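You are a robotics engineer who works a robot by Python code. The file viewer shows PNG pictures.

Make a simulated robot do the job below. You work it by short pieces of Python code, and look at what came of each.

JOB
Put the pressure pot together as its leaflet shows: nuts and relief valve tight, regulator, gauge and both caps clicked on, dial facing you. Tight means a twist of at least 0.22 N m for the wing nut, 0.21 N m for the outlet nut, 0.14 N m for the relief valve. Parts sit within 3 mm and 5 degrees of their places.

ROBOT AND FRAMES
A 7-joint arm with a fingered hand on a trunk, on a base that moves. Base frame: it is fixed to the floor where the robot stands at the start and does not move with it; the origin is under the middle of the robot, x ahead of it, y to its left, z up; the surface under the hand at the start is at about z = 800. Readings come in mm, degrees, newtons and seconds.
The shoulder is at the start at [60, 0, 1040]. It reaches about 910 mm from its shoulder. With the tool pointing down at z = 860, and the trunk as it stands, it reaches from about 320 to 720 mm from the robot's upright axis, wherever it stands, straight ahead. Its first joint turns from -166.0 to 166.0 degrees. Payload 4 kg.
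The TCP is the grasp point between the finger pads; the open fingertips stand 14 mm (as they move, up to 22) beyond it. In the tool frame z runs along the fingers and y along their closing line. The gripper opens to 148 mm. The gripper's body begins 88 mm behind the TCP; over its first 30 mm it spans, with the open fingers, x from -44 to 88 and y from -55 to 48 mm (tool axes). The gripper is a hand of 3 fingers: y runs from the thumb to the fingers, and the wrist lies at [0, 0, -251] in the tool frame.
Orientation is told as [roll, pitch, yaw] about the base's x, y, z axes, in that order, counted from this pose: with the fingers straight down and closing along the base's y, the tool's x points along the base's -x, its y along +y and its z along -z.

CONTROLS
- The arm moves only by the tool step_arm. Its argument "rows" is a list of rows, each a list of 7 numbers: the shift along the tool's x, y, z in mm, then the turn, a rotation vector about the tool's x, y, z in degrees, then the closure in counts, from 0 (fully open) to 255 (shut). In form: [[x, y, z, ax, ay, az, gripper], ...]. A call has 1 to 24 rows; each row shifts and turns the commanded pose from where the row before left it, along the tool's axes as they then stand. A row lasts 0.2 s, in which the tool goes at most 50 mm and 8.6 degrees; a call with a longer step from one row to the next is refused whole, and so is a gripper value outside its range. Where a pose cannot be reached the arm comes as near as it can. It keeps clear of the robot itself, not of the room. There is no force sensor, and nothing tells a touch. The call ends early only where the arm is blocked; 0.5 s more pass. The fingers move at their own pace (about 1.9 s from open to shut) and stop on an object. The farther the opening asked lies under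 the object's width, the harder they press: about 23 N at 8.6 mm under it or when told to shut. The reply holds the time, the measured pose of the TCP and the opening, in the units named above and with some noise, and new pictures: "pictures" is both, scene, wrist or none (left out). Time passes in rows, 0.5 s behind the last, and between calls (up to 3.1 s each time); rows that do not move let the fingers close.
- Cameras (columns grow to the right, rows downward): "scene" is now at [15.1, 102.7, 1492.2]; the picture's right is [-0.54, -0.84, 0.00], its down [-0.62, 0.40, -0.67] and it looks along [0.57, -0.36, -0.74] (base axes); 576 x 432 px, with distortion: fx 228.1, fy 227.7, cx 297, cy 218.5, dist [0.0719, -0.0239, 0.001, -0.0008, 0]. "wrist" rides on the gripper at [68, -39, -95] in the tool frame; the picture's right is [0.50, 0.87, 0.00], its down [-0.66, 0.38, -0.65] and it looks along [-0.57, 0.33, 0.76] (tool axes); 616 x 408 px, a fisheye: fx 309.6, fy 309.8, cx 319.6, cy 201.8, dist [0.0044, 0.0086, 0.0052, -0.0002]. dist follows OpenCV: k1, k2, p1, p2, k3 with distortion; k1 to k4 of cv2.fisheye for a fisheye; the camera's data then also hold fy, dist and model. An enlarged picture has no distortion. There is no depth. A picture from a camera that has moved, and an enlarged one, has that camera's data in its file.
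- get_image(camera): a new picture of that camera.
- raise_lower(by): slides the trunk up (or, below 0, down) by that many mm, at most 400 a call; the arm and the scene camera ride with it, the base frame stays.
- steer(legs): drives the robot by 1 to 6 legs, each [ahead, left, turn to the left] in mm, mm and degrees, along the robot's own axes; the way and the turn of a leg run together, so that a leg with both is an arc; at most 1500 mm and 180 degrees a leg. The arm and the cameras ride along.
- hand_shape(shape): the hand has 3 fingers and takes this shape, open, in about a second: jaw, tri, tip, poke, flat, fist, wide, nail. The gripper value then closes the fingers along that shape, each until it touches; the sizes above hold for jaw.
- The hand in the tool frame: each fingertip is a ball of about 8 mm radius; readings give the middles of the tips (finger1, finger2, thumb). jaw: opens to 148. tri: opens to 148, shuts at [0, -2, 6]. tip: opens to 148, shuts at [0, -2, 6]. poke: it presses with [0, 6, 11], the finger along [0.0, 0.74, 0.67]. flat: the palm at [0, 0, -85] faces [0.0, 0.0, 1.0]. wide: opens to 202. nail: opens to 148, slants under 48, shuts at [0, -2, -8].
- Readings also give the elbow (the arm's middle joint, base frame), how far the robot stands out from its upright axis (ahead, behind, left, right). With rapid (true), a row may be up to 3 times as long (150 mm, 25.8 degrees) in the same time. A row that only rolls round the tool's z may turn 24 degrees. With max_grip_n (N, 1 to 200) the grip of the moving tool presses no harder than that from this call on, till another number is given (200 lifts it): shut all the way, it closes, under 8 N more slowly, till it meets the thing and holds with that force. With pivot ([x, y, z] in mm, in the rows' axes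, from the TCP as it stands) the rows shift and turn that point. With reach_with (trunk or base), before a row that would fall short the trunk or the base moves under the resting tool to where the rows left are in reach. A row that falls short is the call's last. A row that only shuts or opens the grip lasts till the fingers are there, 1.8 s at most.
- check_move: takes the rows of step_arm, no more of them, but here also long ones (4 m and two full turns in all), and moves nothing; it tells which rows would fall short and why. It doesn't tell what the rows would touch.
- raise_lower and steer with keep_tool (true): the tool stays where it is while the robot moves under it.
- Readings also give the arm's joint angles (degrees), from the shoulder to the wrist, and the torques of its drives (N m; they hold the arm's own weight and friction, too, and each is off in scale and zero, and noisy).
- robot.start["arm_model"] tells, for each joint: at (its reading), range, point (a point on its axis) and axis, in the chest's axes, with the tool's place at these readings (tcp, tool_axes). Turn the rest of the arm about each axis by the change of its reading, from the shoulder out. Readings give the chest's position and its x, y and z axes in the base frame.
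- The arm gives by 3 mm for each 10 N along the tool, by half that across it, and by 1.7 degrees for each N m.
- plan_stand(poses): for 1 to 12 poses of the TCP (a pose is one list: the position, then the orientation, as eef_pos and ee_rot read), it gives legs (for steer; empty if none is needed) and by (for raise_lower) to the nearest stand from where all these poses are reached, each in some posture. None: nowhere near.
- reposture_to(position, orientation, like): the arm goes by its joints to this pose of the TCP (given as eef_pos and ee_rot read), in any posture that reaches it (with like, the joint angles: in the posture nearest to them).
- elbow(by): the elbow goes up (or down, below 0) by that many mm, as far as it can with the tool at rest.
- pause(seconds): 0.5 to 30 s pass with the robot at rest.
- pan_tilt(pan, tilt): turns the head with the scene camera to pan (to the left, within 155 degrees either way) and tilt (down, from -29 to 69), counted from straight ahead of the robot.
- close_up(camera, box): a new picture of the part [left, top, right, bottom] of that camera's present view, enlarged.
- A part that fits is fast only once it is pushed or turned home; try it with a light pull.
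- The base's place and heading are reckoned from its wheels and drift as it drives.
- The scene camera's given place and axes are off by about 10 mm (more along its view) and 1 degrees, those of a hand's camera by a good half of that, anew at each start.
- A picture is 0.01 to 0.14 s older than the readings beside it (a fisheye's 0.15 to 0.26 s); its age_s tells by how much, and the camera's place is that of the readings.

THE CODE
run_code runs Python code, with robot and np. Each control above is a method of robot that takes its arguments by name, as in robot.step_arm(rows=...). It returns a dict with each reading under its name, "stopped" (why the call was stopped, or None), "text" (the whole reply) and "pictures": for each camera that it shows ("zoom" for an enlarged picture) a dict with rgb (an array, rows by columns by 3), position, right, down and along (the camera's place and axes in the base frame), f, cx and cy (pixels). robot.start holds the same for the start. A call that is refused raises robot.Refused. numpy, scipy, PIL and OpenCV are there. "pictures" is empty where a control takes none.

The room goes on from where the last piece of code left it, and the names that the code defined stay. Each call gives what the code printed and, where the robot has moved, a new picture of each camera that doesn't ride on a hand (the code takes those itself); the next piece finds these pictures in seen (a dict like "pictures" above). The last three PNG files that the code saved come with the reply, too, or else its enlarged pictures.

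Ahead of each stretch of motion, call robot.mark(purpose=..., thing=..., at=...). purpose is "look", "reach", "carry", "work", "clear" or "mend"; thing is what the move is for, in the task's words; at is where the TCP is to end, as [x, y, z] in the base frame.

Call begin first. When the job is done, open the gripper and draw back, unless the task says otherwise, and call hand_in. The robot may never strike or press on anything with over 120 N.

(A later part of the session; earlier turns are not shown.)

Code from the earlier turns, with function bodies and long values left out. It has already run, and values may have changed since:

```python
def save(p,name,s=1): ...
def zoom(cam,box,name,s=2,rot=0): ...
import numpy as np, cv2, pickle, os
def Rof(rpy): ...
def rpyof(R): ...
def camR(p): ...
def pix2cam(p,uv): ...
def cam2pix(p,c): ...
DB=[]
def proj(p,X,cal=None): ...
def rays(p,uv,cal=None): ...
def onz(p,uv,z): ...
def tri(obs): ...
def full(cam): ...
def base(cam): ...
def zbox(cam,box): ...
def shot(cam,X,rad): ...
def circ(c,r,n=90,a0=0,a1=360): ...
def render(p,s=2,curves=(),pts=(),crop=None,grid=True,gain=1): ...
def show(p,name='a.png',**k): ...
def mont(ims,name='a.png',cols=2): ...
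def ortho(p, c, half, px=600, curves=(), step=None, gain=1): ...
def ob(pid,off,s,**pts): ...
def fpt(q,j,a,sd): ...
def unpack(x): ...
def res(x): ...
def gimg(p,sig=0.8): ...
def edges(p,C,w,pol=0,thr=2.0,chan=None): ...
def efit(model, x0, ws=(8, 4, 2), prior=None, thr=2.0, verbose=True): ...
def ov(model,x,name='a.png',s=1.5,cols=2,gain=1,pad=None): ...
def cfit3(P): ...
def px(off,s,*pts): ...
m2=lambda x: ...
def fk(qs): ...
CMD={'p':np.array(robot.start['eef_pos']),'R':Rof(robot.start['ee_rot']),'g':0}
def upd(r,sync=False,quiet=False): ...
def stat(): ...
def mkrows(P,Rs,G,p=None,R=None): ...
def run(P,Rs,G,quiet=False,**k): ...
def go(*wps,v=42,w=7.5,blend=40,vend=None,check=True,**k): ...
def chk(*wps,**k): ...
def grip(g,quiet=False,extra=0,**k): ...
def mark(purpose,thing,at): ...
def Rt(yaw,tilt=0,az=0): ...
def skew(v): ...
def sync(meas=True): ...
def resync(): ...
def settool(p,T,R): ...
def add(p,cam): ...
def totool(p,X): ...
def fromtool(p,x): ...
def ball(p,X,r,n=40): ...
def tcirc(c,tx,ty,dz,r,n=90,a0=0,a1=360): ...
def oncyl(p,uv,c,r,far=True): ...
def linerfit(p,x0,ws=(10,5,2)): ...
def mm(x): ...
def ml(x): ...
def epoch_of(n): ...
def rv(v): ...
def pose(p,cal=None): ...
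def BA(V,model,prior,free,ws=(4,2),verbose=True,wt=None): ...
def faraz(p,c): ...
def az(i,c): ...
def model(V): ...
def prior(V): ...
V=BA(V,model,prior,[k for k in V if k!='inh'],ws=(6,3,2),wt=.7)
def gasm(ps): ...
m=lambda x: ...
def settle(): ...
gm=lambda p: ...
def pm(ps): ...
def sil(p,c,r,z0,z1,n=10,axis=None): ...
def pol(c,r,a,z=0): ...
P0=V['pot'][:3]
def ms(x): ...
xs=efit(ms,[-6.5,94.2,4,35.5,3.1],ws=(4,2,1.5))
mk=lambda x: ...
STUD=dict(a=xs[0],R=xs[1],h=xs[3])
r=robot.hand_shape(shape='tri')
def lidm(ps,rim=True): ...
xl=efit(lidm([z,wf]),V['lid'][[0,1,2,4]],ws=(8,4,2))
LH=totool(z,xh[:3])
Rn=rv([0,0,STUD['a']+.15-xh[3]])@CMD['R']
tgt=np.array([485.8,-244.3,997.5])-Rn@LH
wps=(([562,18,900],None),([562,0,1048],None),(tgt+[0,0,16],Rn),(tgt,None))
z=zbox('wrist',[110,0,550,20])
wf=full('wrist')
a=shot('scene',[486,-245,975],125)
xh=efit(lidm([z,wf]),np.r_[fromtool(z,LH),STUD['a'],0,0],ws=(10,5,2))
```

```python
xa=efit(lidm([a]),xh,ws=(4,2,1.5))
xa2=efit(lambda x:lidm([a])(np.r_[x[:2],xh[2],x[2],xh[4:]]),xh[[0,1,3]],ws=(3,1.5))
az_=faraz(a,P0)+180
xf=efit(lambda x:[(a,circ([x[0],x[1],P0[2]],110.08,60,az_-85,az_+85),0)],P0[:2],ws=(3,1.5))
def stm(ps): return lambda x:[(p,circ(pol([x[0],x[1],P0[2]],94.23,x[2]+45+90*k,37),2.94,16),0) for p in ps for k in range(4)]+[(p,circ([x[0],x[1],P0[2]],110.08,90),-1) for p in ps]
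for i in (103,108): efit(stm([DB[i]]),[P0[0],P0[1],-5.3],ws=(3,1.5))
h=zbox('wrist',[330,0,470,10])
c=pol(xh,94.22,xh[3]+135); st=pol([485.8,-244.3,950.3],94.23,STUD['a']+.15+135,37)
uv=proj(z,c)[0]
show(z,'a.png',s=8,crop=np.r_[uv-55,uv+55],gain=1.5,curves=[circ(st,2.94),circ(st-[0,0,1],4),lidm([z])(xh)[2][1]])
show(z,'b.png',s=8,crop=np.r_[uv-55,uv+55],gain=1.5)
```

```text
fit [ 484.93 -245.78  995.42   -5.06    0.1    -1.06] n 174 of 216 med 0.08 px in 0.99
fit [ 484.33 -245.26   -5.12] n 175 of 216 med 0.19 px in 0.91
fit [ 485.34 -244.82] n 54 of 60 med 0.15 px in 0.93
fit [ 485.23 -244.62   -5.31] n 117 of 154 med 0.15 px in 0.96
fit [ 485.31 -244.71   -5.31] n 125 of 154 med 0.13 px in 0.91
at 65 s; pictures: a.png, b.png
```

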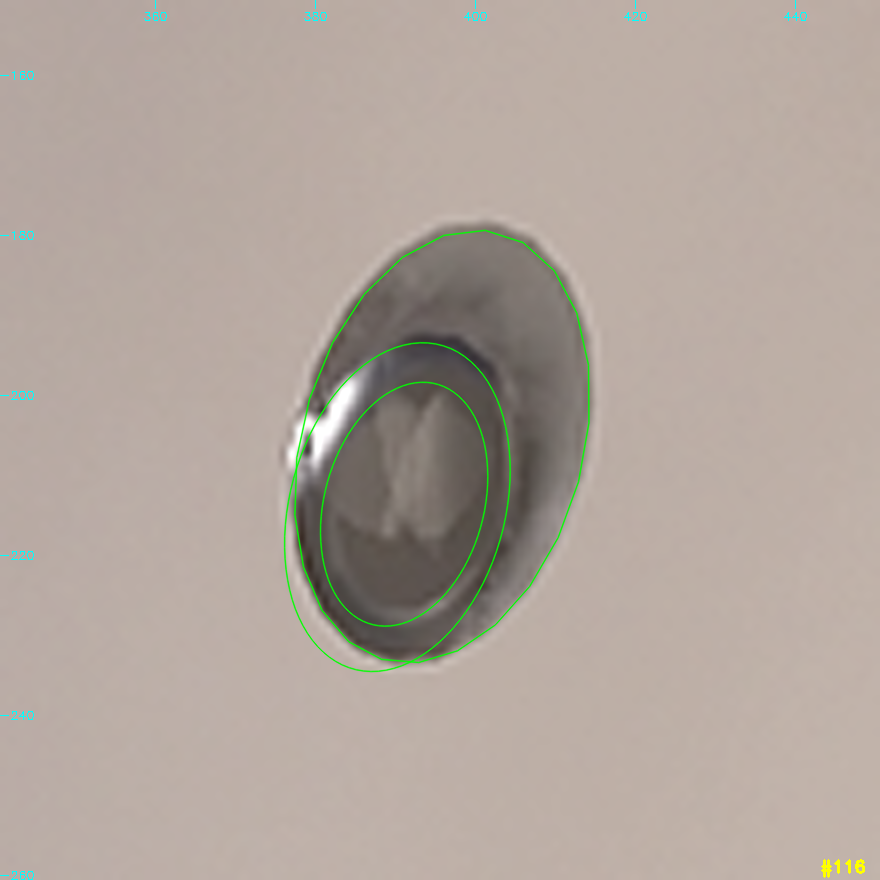

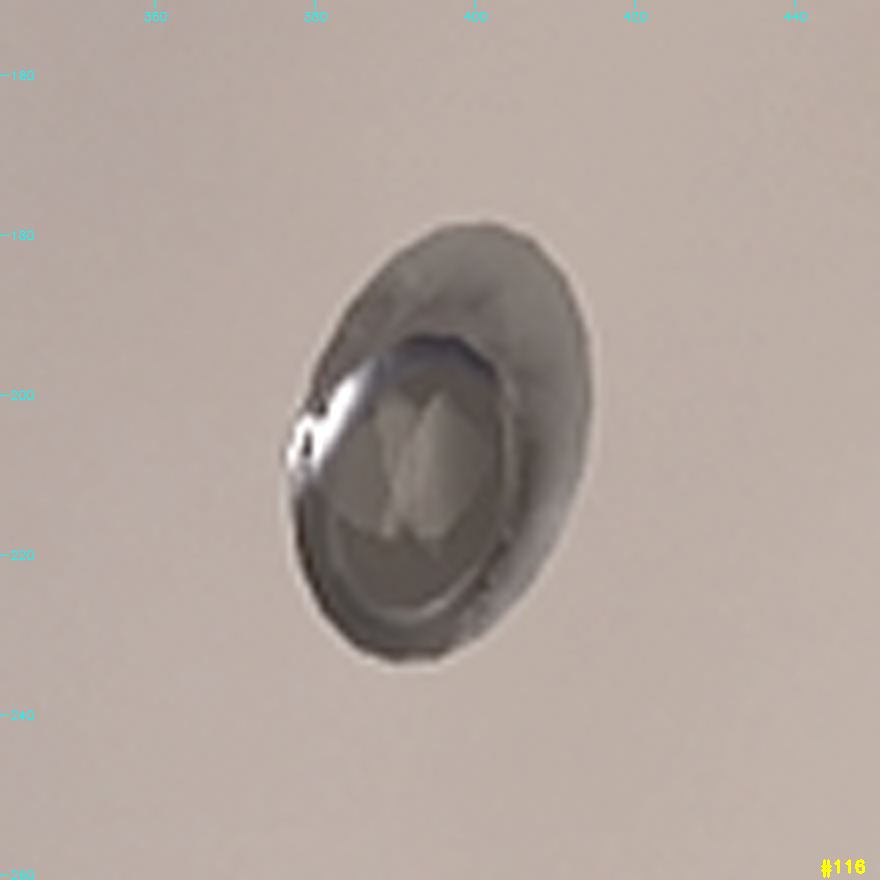

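```python
c0=fromtool(z,totool(z,xh[:3])); LH=totool(z,xh[:3])
Rn=rv([0,.8,-.3])@CMD['R']; t=c0+[.5,.7,0]-Rn@LH
go((t-[0,0,1],Rn),(t-[0,0,14],None),v=4,blend=1,quiet=True); settle(); stat()
z=zbox('wrist',[110,0,550,20]); a=shot('scene',[486,-245,975],125)
xh=efit(lidm([z]),np.r_[fromtool(z,LH),STUD['a'],0,0],ws=(10,5,2)); print(totool(z,xh[:3]))
mont([render(z,s=1.5,gain=1.3),render(a,s=1.5)])
```

```text
t 67.5 pos [486.0, -244.9, 1015.0] rot [-0.5, 0.1, -66.1] err [-1.18 -0.75 -0.33] [-0.07 -0.25 -0.05] gap 21.4 g 255 
  q [-70.5, -64.2, -78.3, 135.3, -63.5, 80.0, 1.9] tq [0.14, 11.29, 8.06, -4.53, 0.03, 0.12, -0.01] 
  tips [[14.6, 7.9, 6.6], [-14.0, 7.7, 6.1], [0.2, -18.6, 5.2]] chest [192.7, -60.6, 1154.7] 
fit [ 486.22 -243.8   982.89   -6.38   -0.21   -0.37] n 98 of 216 med 0.15 px in 0.87
[ 0.56 -0.35 32.46]
at 67 s; pictures: scene, a.png
```

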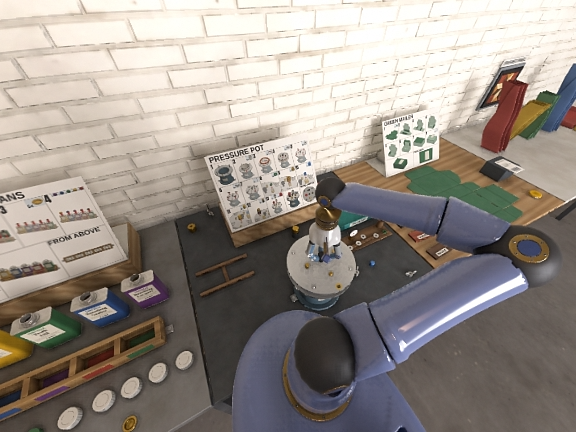

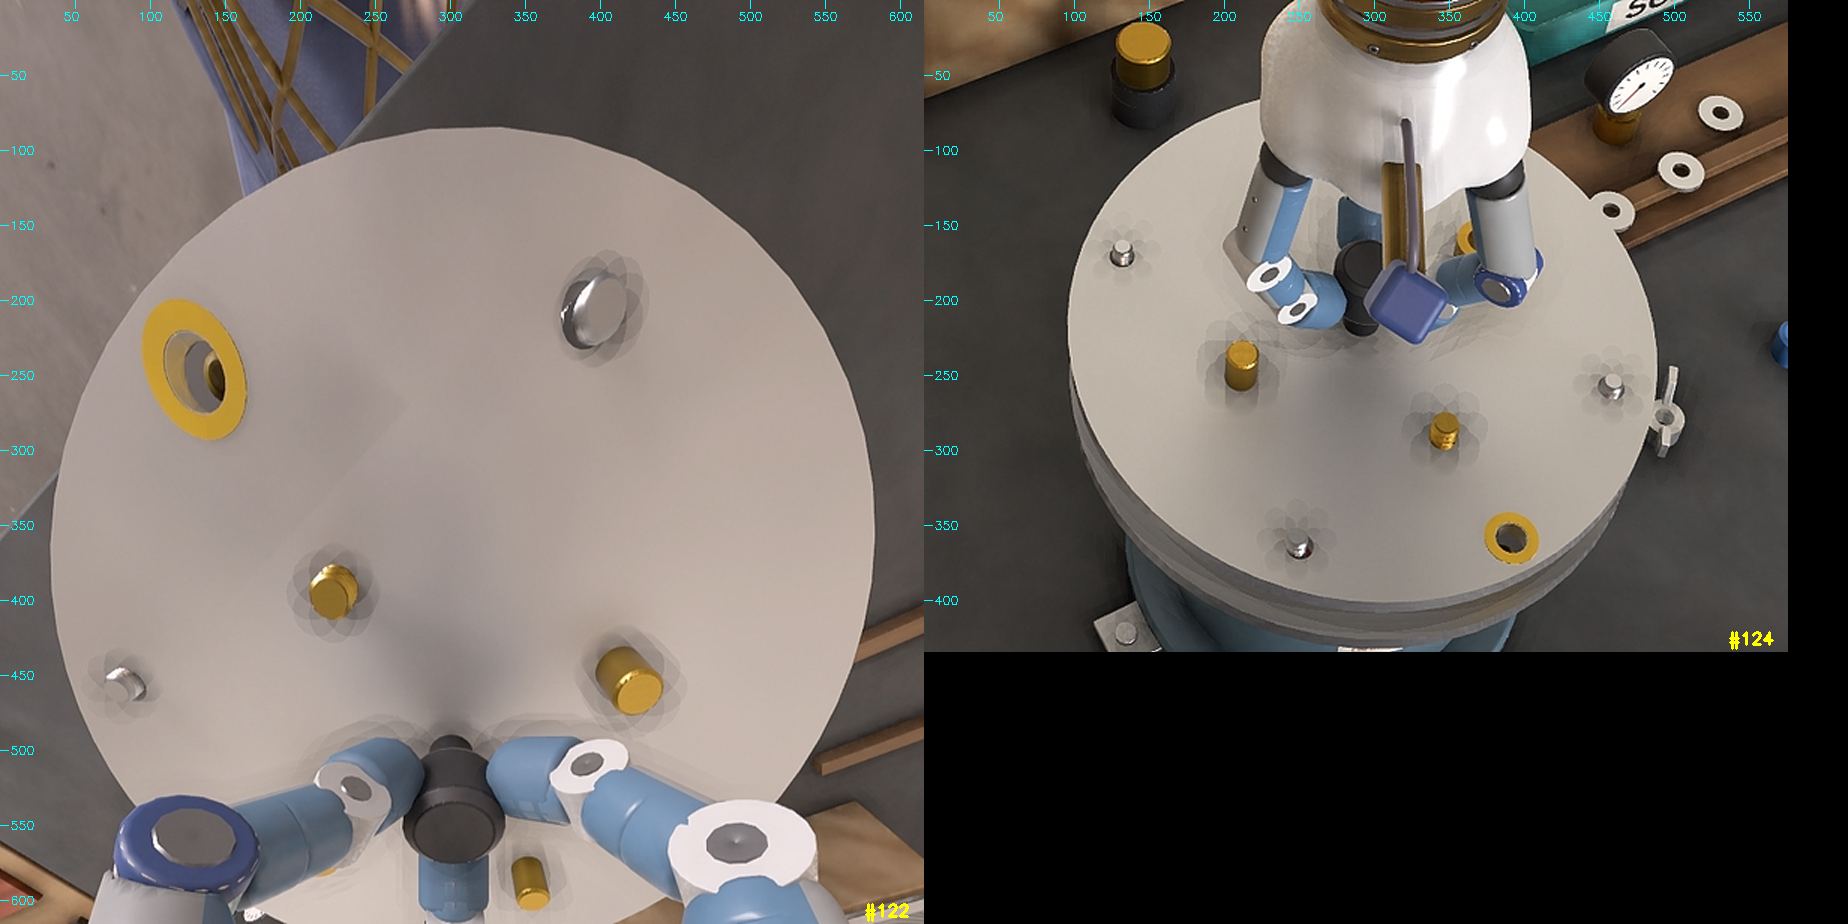

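```python
go((CMD['p']+[0,0,-22.6],None),v=7,vend=2)
mark('clear','lid',CMD['p']+[0,0,60])
grip(185,quiet=True); settle(); stat()
a=shot('scene',[486,-245,965],125); z=zbox('wrist',[110,0,550,20])
xa=efit(lambda x:lidm([a])(np.r_[x[:3],-5.3,x[3:]])[:1],[485.3,-244.8,960.7,0,0],ws=(4,2,1.5))
xh=efit(lambda x:lidm([z])(np.r_[x[:3],-5.3,x[3:]])[:1],[485.3,-244.8,960.7,0,0],ws=(8,4,2))
b=shot('scene',[555,-540,820],90)
mont([render(a,s=1.5),render(z,s=1.5)]); show(b,'b.png',s=2.5)
```

```text
t 68.6 pos [487.2, -245.0, 996.1] rot [-0.4, 0.0, -66.1] err [ 0.02 -0.85  3.37] [-0.12 -0.38 -0.05] gap 21.6 g 255 
  q [-71.5, -65.6, -81.5, 136.5, -66.9, 78.5, 3.2] tq [-0.17, 10.66, 4.41, -1.52, 0.3, 0.23, 0.01] 
  tips [[14.6, 7.9, 6.6], [-13.5, 8.3, 5.3], [0.2, -18.6, 5.2]] chest [192.5, -60.4, 1155.2] 
t 70.5 pos [486.6, -244.0, 992.2] rot [-0.5, 0.1, -66.1] err [-0.58  0.15 -0.53] [-0.07 -0.25 -0.05] gap 41.4 g 185 
  q [-71.7, -65.7, -82.2, 136.7, -67.4, 78.1, 3.4] tq [0.04, 10.71, 5.87, -2.9, -0.02, 0.06, -0.01] 
  tips [[24.7, 14.1, 6.6], [-25.2, 14.1, 5.9], [-0.4, -27.8, 6.0]] chest [192.4, -60.4, 1154.9] 
fit [ 485.44 -245.09  962.51    0.02   -0.02] n 105 of 120 med 0.07 px in 0.97
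fit [ 486.4  -243.95  964.61    0.03    0.32] n 74 of 120 med 0.12 px in 0.92
at 70 s; pictures: scene, a.png, b.png
```

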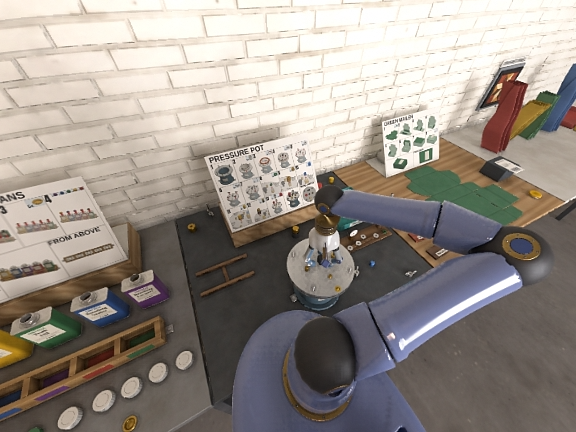

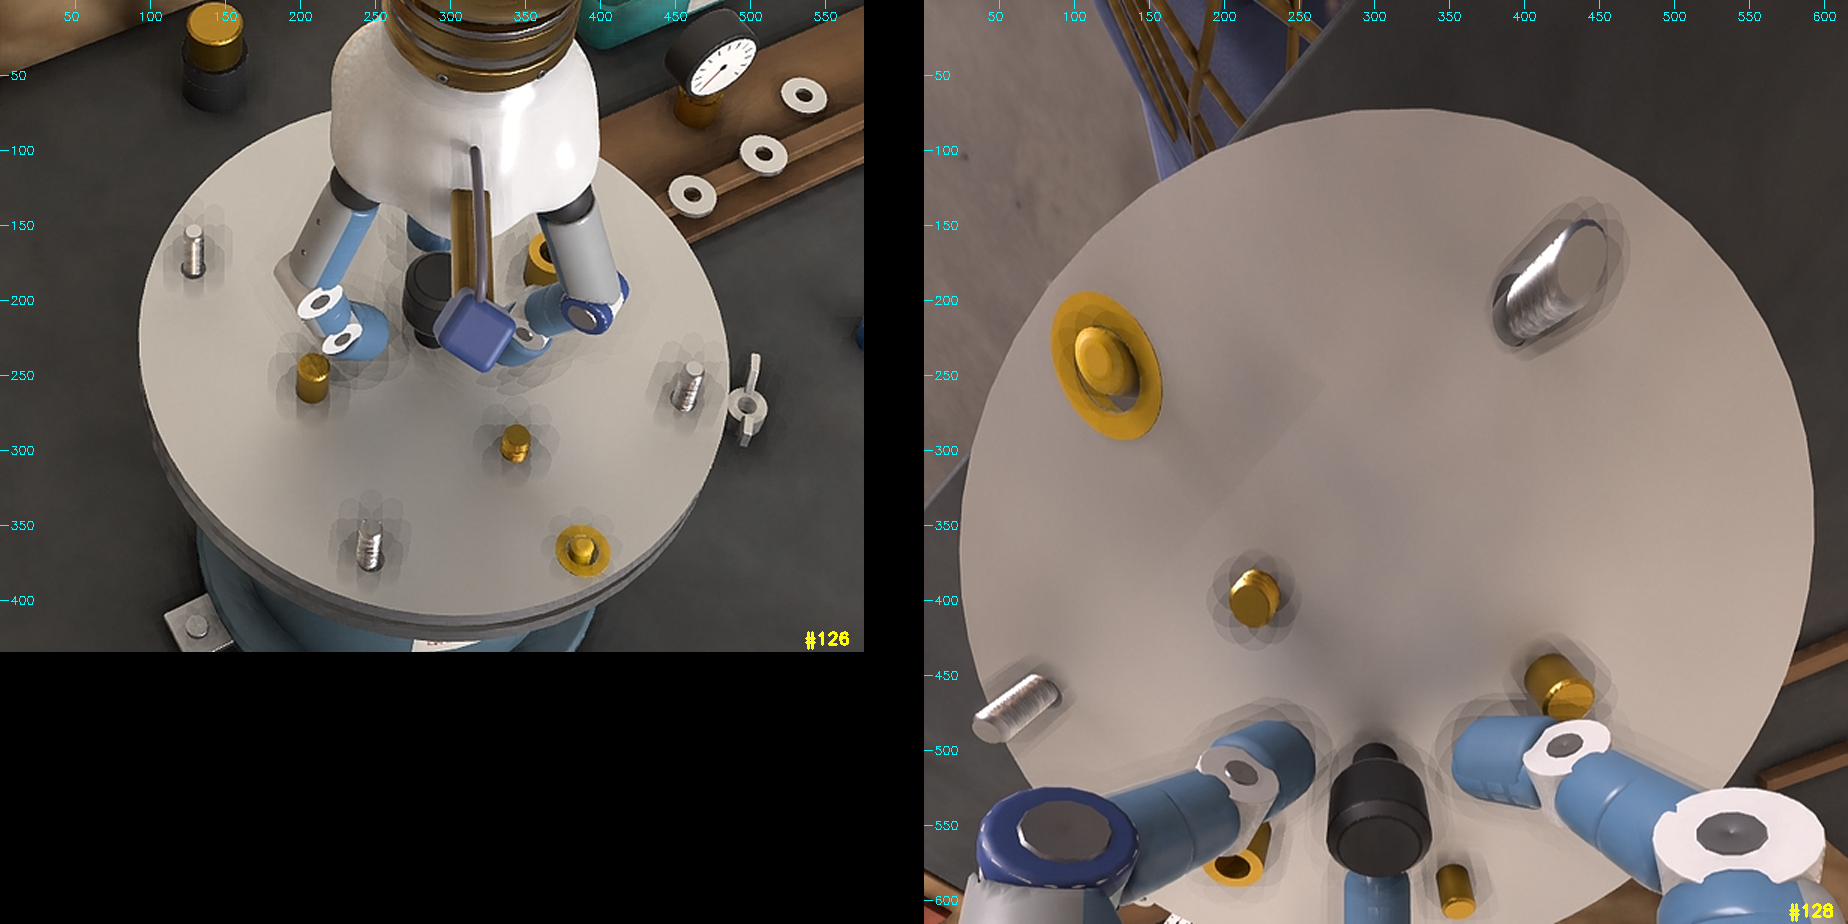

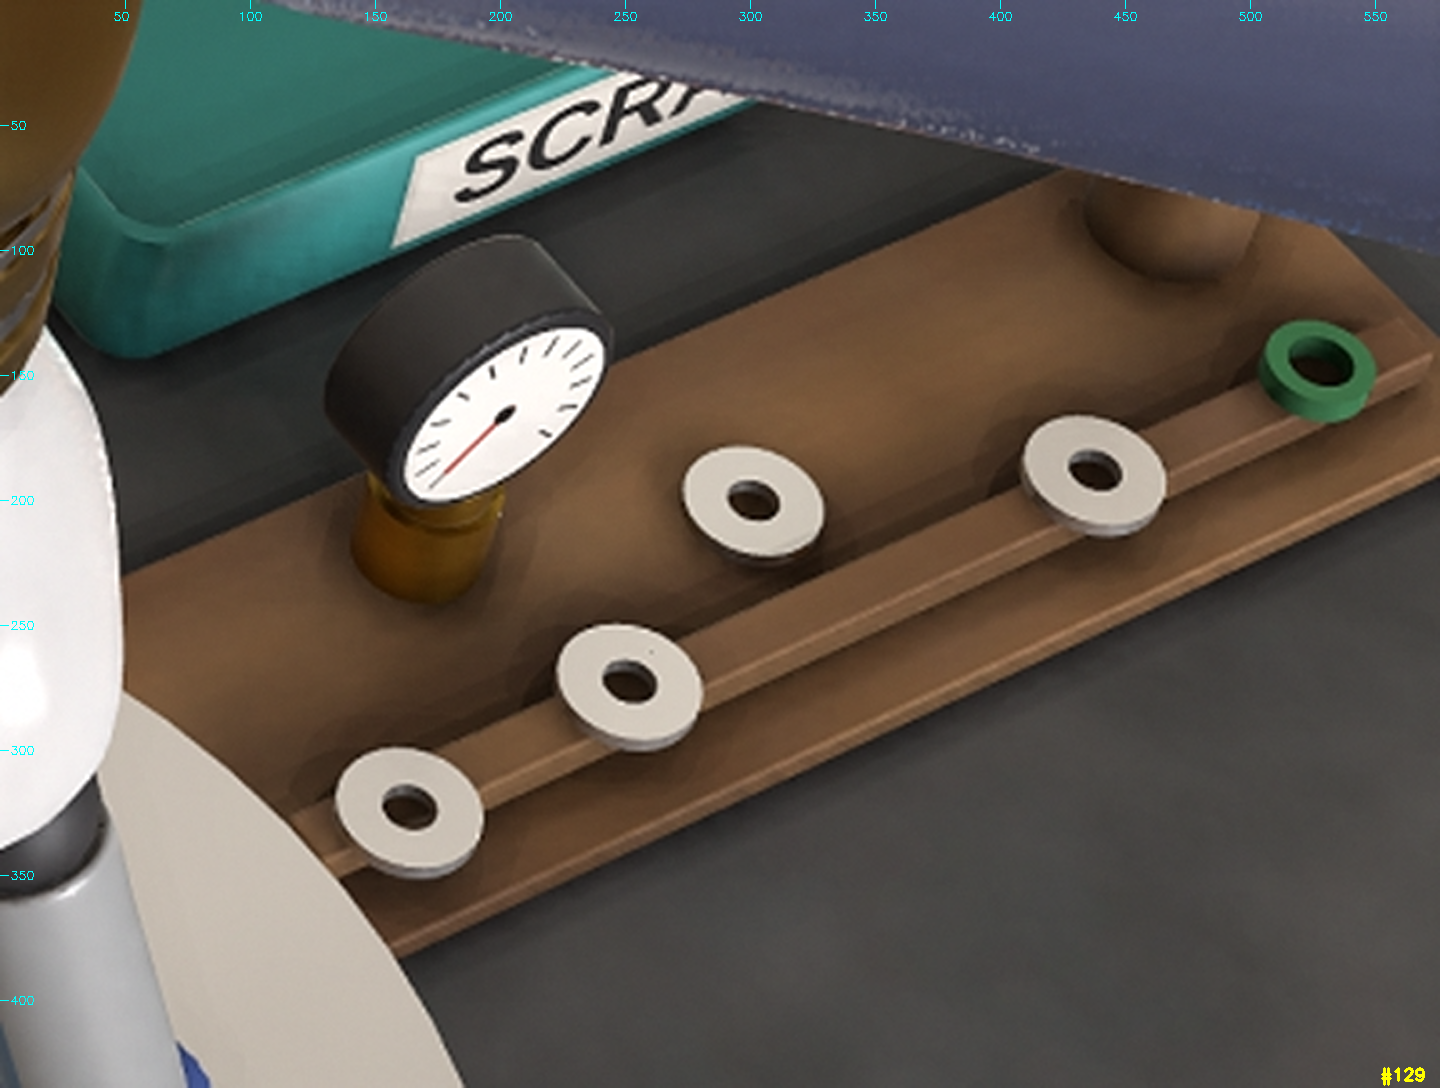

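```python
LIDP=np.array([485.4,-245.0,962.6])
print('lid thickness',efit(lambda x:[(a,circ(LIDP-[0,0,x[0]],110.19,50,az_-60,az_+60),0)],[7.5],ws=(2,1.5)))
ps=[DB[i] for i in (15,16,41,129,21,22,5,4)]
WS=[]
for k,uv in enumerate([(409,806),(629,682),(753,500),(1094,470)]):
    c=onz(DB[129],px((0,0),2.5,uv),812)[0]
    m=lambda x:[mm_ for p in ps for mm_ in ((p,circ(x[:3],x[3],24,faraz(p,x)-100,faraz(p,x)+100),-1),(p,circ(x[:3],x[4],12,faraz(p,x)+100,faraz(p,x)+260),1))]
    x=efit(m,np.r_[c,13,4.7],ws=(6,3,1.5)); WS.append(x)
print('tube top',tri([(41,px((0,0),2,(702,203))[0]),(0,[375,143])]))
show(DB[0],'a.png',s=8,crop=[330,130,420,210]); show(DB[17],'b.png',s=8,crop=[330,150,420,230]); show(DB[38],'c.png',s=8,crop=[0,70,80,210])
```

```text
fit [7.8] n 46 of 50 med 0.08 px in 1.00
lid thickness [7.8]
fit [ 545.51 -463.33  816.42   11.53    4.24] n 279 of 288 med 0.15 px in 0.91
fit [ 545.01 -509.62  816.78   11.5     4.19] n 261 of 288 med 0.21 px in 0.97
fit [ 564.94 -558.22  809.07   11.51    4.22] n 211 of 288 med 0.16 px in 1.00
fit [ 536.   -605.33  816.81   11.46    4.34] n 144 of 288 med 0.20 px in 1.00
tube top (array([ 573.99, -663.16, 1003.25]), [1.69, 1.69])
at 70 s; pictures: a.png, b.png, c.png
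```

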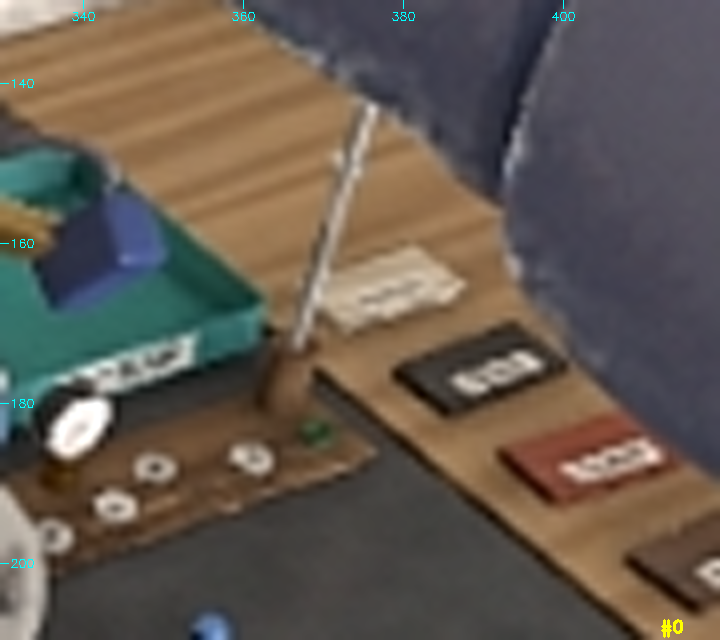

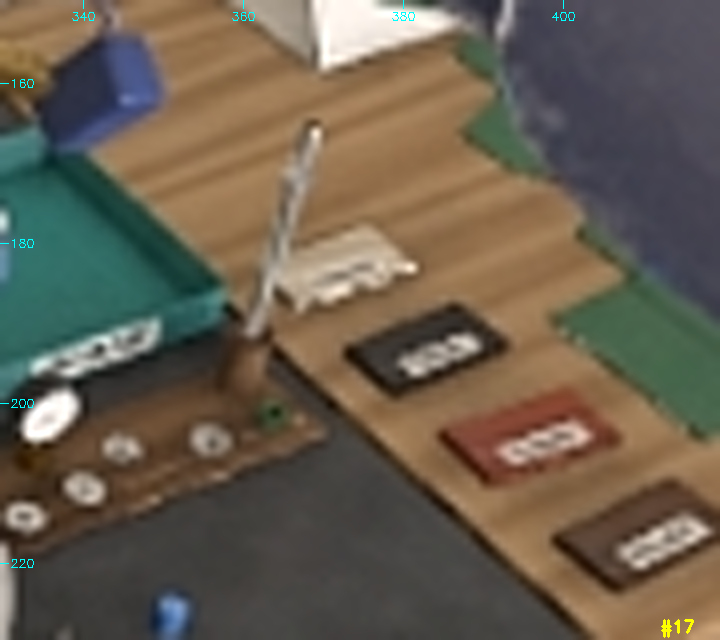

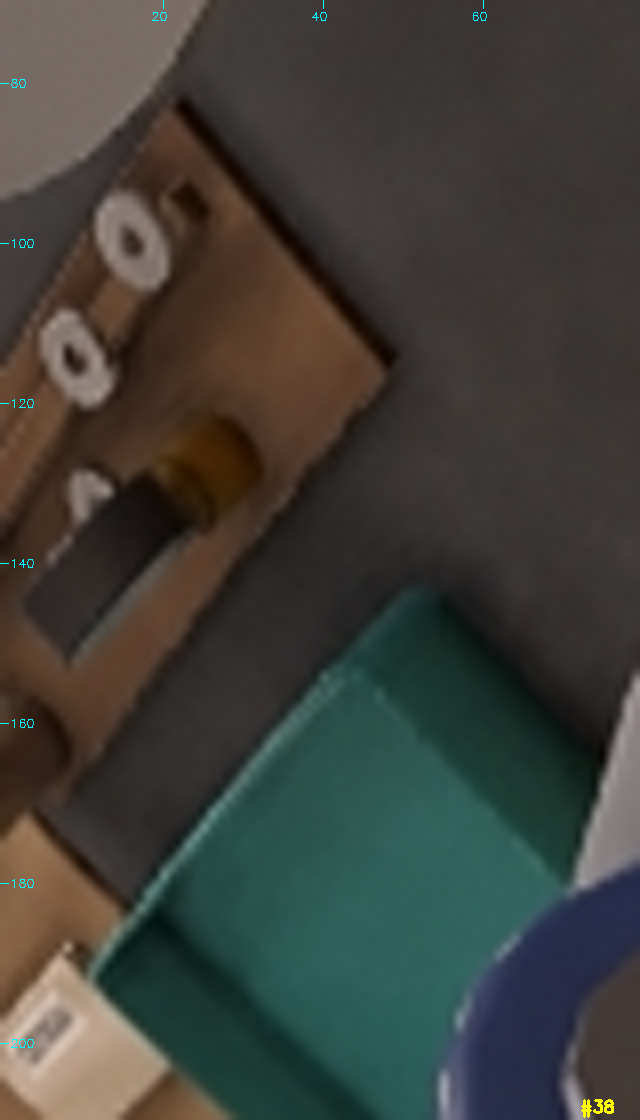

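```python
D=lambda i,s,u,v,off=(0,0):(i,px(off,s,(u,v))[0])
print('dial',tri([D(129,2.5,505,414),D(15,1.5,334,218),D(41,2,437,474),D(21,1.3,651,902,(0,801)),D(74,2,396,546)]))
print('gauge top front',tri([D(129,2.5,545,318),D(15,1.5,352,160)]))
print('tube top',tri([D(41,2,702,203),(17,[368.8,165.4])]))
print('holder top',tri([D(41,2,627,383),D(15,1.5,710,76)]))
print('green',tri([D(129,2.5,1321,362),D(15,1.5,750,227),D(41,2,649,461)]))
print('blue',tri([D(15,1.5,565,567),D(41,2,563,677),D(16,1.5,1274,275,(864,0))]))
print('wn1',tri([D(16,1.5,1095,362,(864,0)),D(41,2,456,744),D(22,1.3,1062,937,(801,801))]))
print('wn2',tri([D(16,1.5,1685,374,(864,0)),D(41,2,821,751)]))
print('reg',tri([D(41,2,32,440),D(27,2,673,891),D(21,1.3,232,870,(0,801))]))
print('relief',tri([D(41,2,282,91),D(36,1.5,397,508)]))
print('red',tri([D(26,2,872,383),D(36,1.5,669,601)]))
print('outnut',tri([D(77,2,525,526),D(87,2,1008,571)]))
print('wn3',tri([D(77,2,902,262),D(87,2,890,632)]))
print('board corners',onz(DB[41],px((0,0),2,(315,525),(700,479),(390,583),(672,456),(677,463)),806.5))
print('tray',onz(DB[41],px((0,0),2,(341,430),(594,322),(413,152)),830),onz(DB[41],px((0,0),2,(341,460)),800))
print('leaf block',onz(DB[41],px((0,0),2,(211,349)),800),tri([D(41,2,220,257),D(40,2,1111,441)]))
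```

```text
dial (array([ 578.48, -503.2 ,  854.05]), [0.34, 1.02, 0.31, 0.75, 1.76])
gauge top front (array([ 579.56, -508.13,  873.25]), [0.2, 0.2])
tube top (array([ 568.27, -655.75, 1012.05]), [0.43, 0.43])
holder top (array([ 571.71, -663.03,  851.08]), [0.37, 0.37])
green (array([ 532.32, -654.74,  816.88]), [0.18, 0.02, 0.16])
blue (array([ 445.62, -491.75,  813.46]), [0.13, 0.4, 0.27])
wn1 (array([ 446.42, -408.59,  813.54]), [0.24, 0.38, 0.16])
wn2 (array([ 332.92, -580.78,  813.01]), [0.38, 0.38])
reg (array([ 736.75, -309.34,  849.21]), [0.38, 0.11, 0.37])
relief (array([ 925.06, -657.12,  859.05]), [0.63, 0.63])
red (array([ 923.88, -572.2 ,  853.22]), [1.05, 1.05])
outnut (array([1010.88,   68.53,  825.46]), [1.1, 1.1])
wn3 (array([1065.09,  -30.96,  808.4 ]), [0.16, 0.16])
board corners [[ 612.81 -443.28  806.5 ]
 [ 508.37 -680.92  806.5 ]
 [ 553.39 -454.06  806.5 ]
 [ 531.75 -680.27  806.5 ]
 [ 525.81 -678.49  806.5 ]]
tray [[ 651.78 -492.59  830.  ]
 [ 635.01 -705.55  830.  ]
 [ 840.6  -722.09  830.  ]] [[ 649.05 -496.18  800.  ]]
leaf block [[ 776.22 -483.8   800.  ]] (array([ 194.17,   43.05, 1612.8 ]), [0.0, 0.0])
at 70 s; pictures: none, as the robot has not moved
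```

```python
p=DB[128]
for nm,o in (('f1 distal',[D(128,1.5,1565,745,(924,0)),D(126,1.5,343,340)]),('f1 mid',[D(128,1.5,1731,833,(924,0)),D(126,1.5,321,302)]),('th mid',[D(128,1.5,1065,830,(924,0)),D(126,1.5,585,316)])):
    X,e=tri(o); t=totool(p,X); print(nm,t,e)
def disc(p,uv,ang,w):
    o,d=rays(p,uv); o=totool(p,o); d=d[0]@p['TR']; a=np.radians(ang); u=np.array([np.cos(a),np.sin(a),0]); n=np.array([-np.sin(a),np.cos(a),0]); X=o+d*(w-o@n)/(d@n); return np.array([X@u,X[2]])
for i,s,off,A_,B_ in ((128,1.5,(924,0),(1565,745),(1731,833)),(116,1.5,(0,0),(587,766),(737,844)),(111,1.5,(924,0),(1624,219),(1747,307)),(74,2,(0,0),(1091,244),(1193,409)),(53,2,(0,0),(1113,240),(1189,409)),(48,2,(0,0),(802,339),(959,440))):
    print(i,DB[i]['tips'][0],disc(DB[i],px(off,s,A_),30,-8.5),disc(DB[i],px(off,s,B_),30,-9.5))
```

```text
f1 distal [ 44.65  12.7  -13.17] [0.85, 0.85]
f1 mid [ 53.72  17.42 -44.3 ] [0.62, 0.62]
th mid [  6.85 -57.93 -40.4 ] [0.89, 0.89]
128 [24.7 14.1  6.6] [ 45.15 -10.83] [ 55.63 -43.22]
116 [15.3  8.3  5.6] [ 34.58 -10.24] [ 48.07 -41.37]
111 [27.9 16.   5.7] [ 48.8 -11.4] [ 58.07 -44.26]
74 [60.3 34.6  7.3] [ 74.53 -14.74] [ 67.8  -48.98]
53 [71.5 40.4  5.7] [ 78.89 -16.64] [ 68.23 -49.44]
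48 [9.1 4.4 6.2] [26.88 -9.14] [ 41.31 -40.19]
at 70 s; pictures: none, as the robot has not moved
```

```python
go((CMD['p']+[5,-10,55],None,120),v=30,quiet=True); sync()
r=robot.hand_shape(shape='nail'); CMD['g']=0; upd(r)
W1=WS[0][:3]
mark('reach','washer',W1)
wps=(([540,-420,1040],Rt(-40),150),([W1[0],W1[1],930],Rt(-28),190),([W1[0],W1[1],W1[2]+30],None,195))
chk(*wps); go(*wps,blend=45,max_grip_n=5); settle(); sync(); stat()
wf=full('wrist'); show(wf,'a.png',s=2,curves=[ball(wf,fromtool(wf,t),8) for t in wf['tips']])
a=shot('scene',W1+[0,0,40],70); show(a,'b.png',s=2)
z=shot('wrist',fromtool(wf,[0,0,12]),38); show(z,'c.png',s=1.7,gain=1.3)
```

```text
t 72.6 pos [491.2, -253.9, 1046.9] rot [-0.5, 0.1, -66.1] err [-0.77  0.22 -0.72] [-0.06 -0.2  -0.05] gap 140.3 g 0 
  q [-70.0, -63.3, -74.3, 131.0, -59.7, 84.0, -1.1] tq [0.18, 10.44, 5.93, -3.61, -0.02, 0.05, -0.01] 
  tips [[69.5, 40.0, 6.3], [-70.0, 39.6, 6.1], [0.5, -80.8, 5.9]] chest [192.4, -60.4, 1154.7] 
11 rows: every row is in reach
fingertips at the last pose, as now bent (base frame): [[503.0, -394.0, 840.0], [627.0, -460.0, 840.0], [506.0, -536.0, 840.0]]
t 75.4 pos [543.6, -461.0, 847.0] rot [0.1, 0.2, -27.9] err [-1.91  2.33  0.58] [0.18 0.13 0.1 ] gap 41.8 g 195 
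  q [-86.0, -72.7, -117.7, 94.9, -72.8, 62.3, -70.1] tq [0.03, 16.97, 6.47, -2.16, -0.12, -0.01, 0.02] 
  tips [[20.2, 12.6, -8.7], [-21.1, 12.2, -8.7], [-0.2, -29.9, -6.8]] chest [192.4, -60.4, 1154.4] 
t 76.0 pos [543.8, -461.0, 846.8] rot [0.1, 0.2, -27.9] err [-1.32  1.81  0.39] [0.16 0.11 0.1 ] gap 34.7 g 195 
  q [-86.0, -72.7, -117.7, 95.0, -72.9, 62.3, -70.0] tq [0.13, 17.08, 6.7, -2.41, -0.05, 0.06, -0.01] 
  tips [[22.2, 11.7, -8.3], [-21.4, 12.6, -7.9], [0.0, -26.5, -8.5]] chest [192.4, -60.5, 1154.4]
at 76 s; pictures: scene, a.png, b.png, c.png
```

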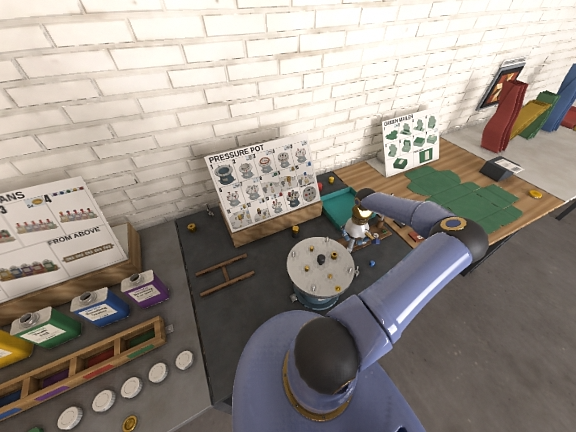

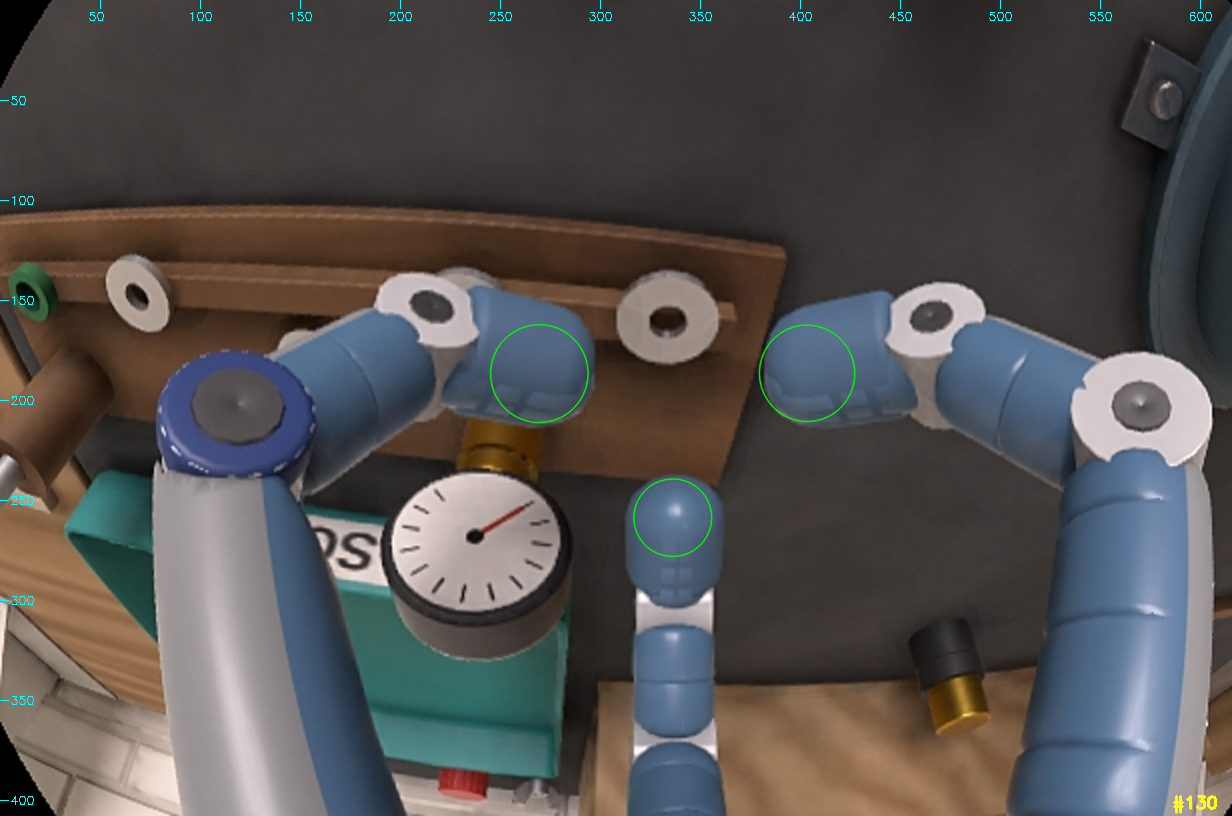

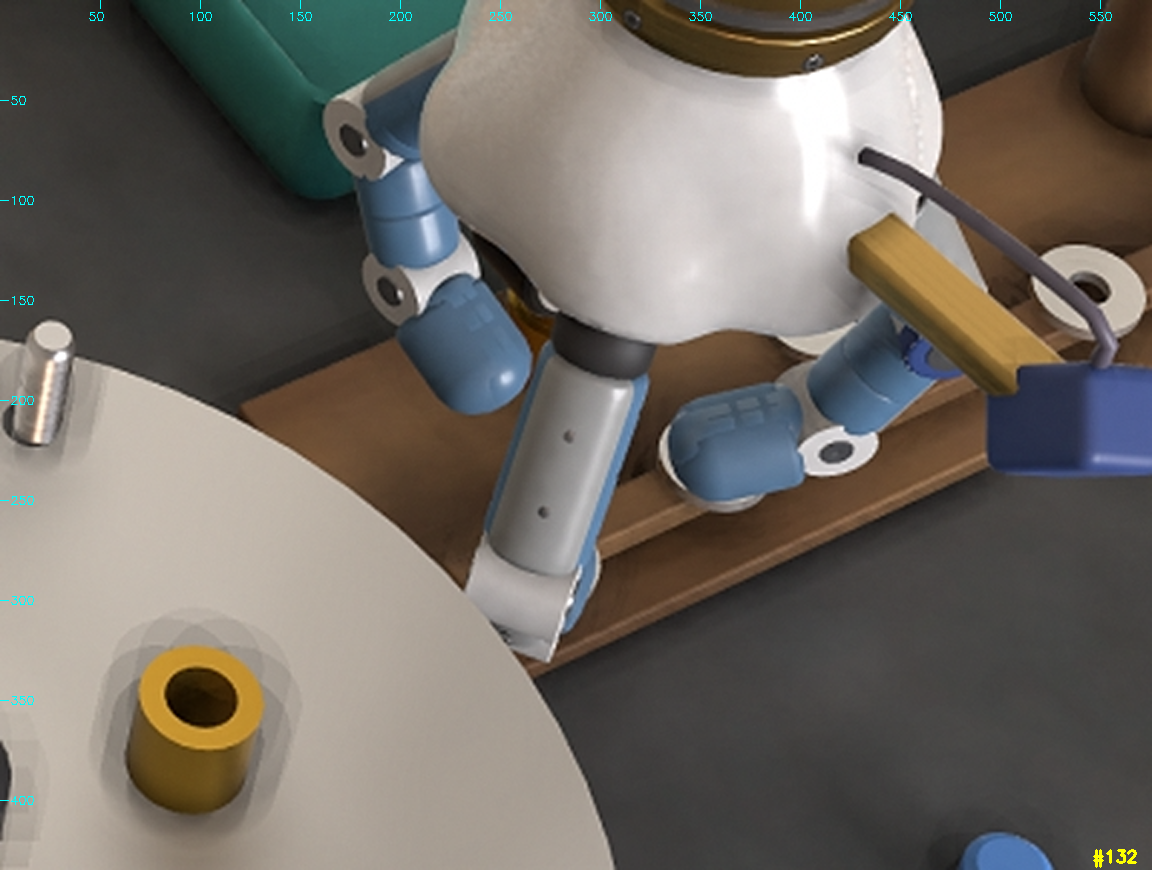

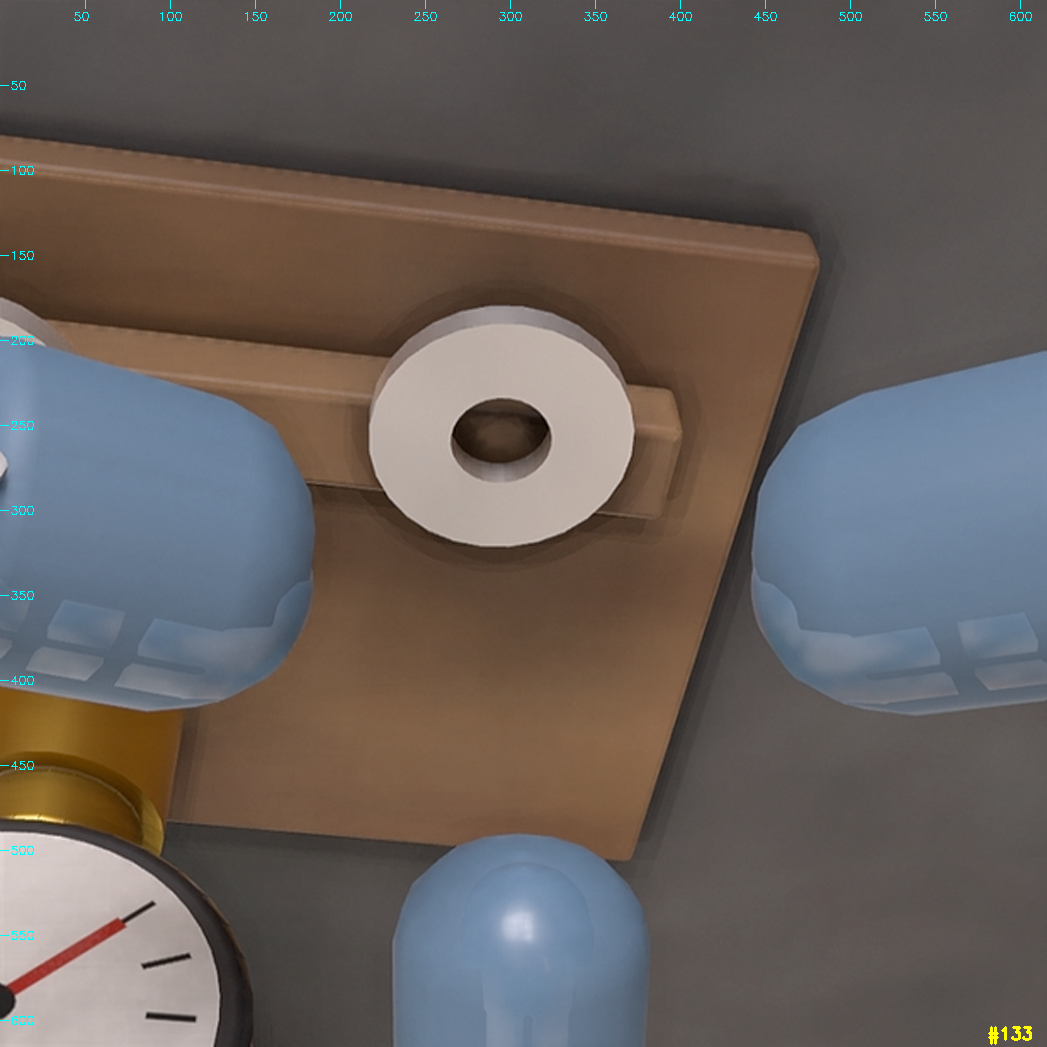

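```python
def wm(p,ro=11.5,ri=4.25,near=True):
    def m(x):
        a=faraz(p,x); tx,ty=(x[3],x[4]) if len(x)>3 else (0,0)
        return [(p,tcirc(x[:3],tx,ty,0,ro,60),-1),(p,tcirc(x[:3],tx,ty,0,ri,30),1)]
    return m
x=efit(wm(z),W1,ws=(25,12,5,2)); print(totool(z,x))
efit(lambda t:[(z,circ(x,t[0],60),-1),(z,circ(x,t[1],30),1),(z,circ(x-[0,0,t[2]],t[0],30,140,220),0)],[11.5,4.25,3],ws=(4,2))
print(onz(z,px((0,0),1.7,(300,395),(300,481),(680,432),(662,517)),x[2]-3))
q=shot('wrist',[960,-510,820],70); show(q,'a.png',s=1.5,gain=1.4)
```

```text
fit [ 546.6  -462.93  818.23] n 90 of 90 med 0.19 px in 0.80
[-1.38  0.59 28.17]
fit [11.49  4.37  3.01] n 120 of 120 med 0.12 px in 0.99
[[ 544.47 -480.49  815.23]
 [ 553.6  -480.65  815.23]
 [ 547.06 -446.87  815.23]
 [ 556.42 -447.23  815.23]]
at 76 s; pictures: a.png
```

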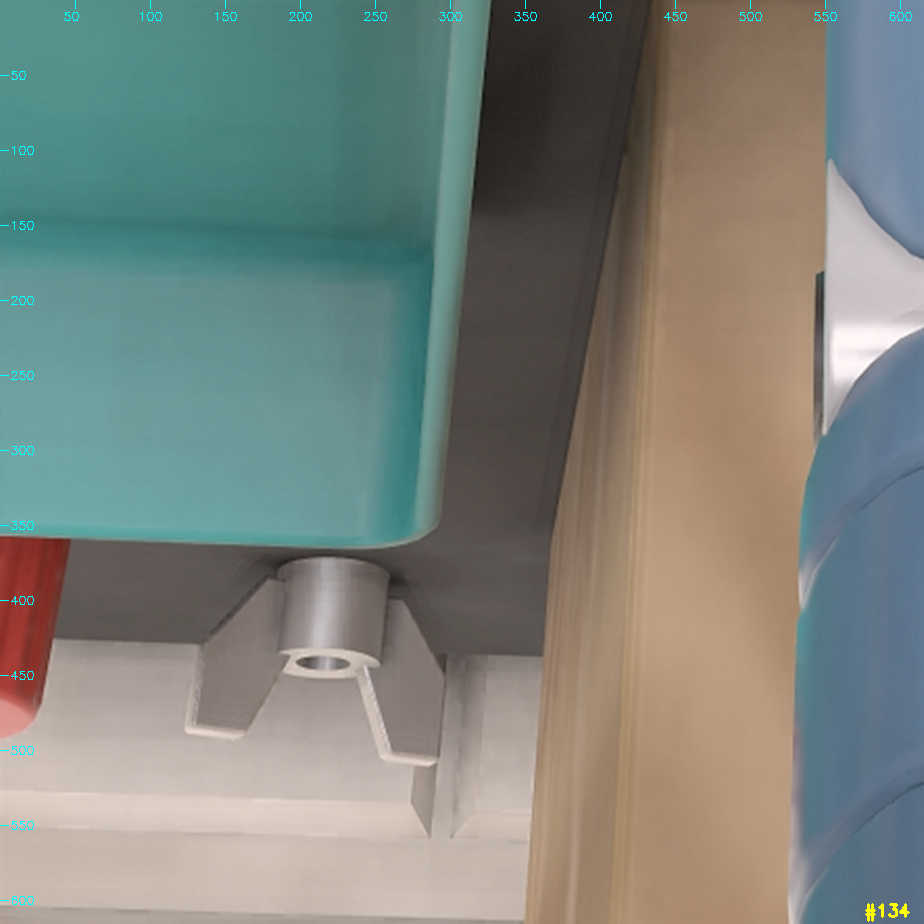

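```python
go(([x[0],x[1]+.3,x[2]+12],Rt(-33)),([x[0],x[1]+.3,x[2]-1.5-8.3],None),v=12,vend=3,blend=5,quiet=True)
grip(255,max_grip_n=5)
mark('carry','washer',[545.6,-317.5,965])
go((CMD['p']+[0,0,24],None),v=8,quiet=True); settle(); stat()
z=shot('wrist',CMD['p']+[0,0,8],30); show(z,'a.png',s=1.7,gain=1.2)
```

```text
t 79.3 pos [545.9, -462.5, 807.6] rot [0.1, 0.2, -32.9] err [-0.7   0.13 -0.83] [0.19 0.11 0.1 ] gap 17.9 g 255 
  q [-88.0, -76.2, -121.1, 92.8, -75.4, 59.3, -64.3] tq [-0.25, 17.26, 6.99, -2.02, 0.06, -0.17, -0.05] 
  tips [[14.1, 8.1, -9.1], [-12.0, 7.5, -9.0], [0.0, -18.0, -8.1]] chest [192.3, -60.4, 1154.4] 
t 81.3 pos [547.0, -463.1, 831.2] rot [0.1, 0.2, -32.9] err [ 0.4  -0.47 -1.23] [0.19 0.11 0.1 ] gap 17.3 g 255 
  q [-87.1, -73.8, -119.2, 93.8, -73.4, 61.1, -64.9] tq [0.12, 16.84, 6.63, -2.29, -0.06, 0.06, 0.0] 
  tips [[14.1, 8.1, -9.1], [-12.0, 7.5, -9.0], [0.1, -18.6, -8.0]] chest [192.4, -60.5, 1154.4]
at 81 s; pictures: scene, a.png
```

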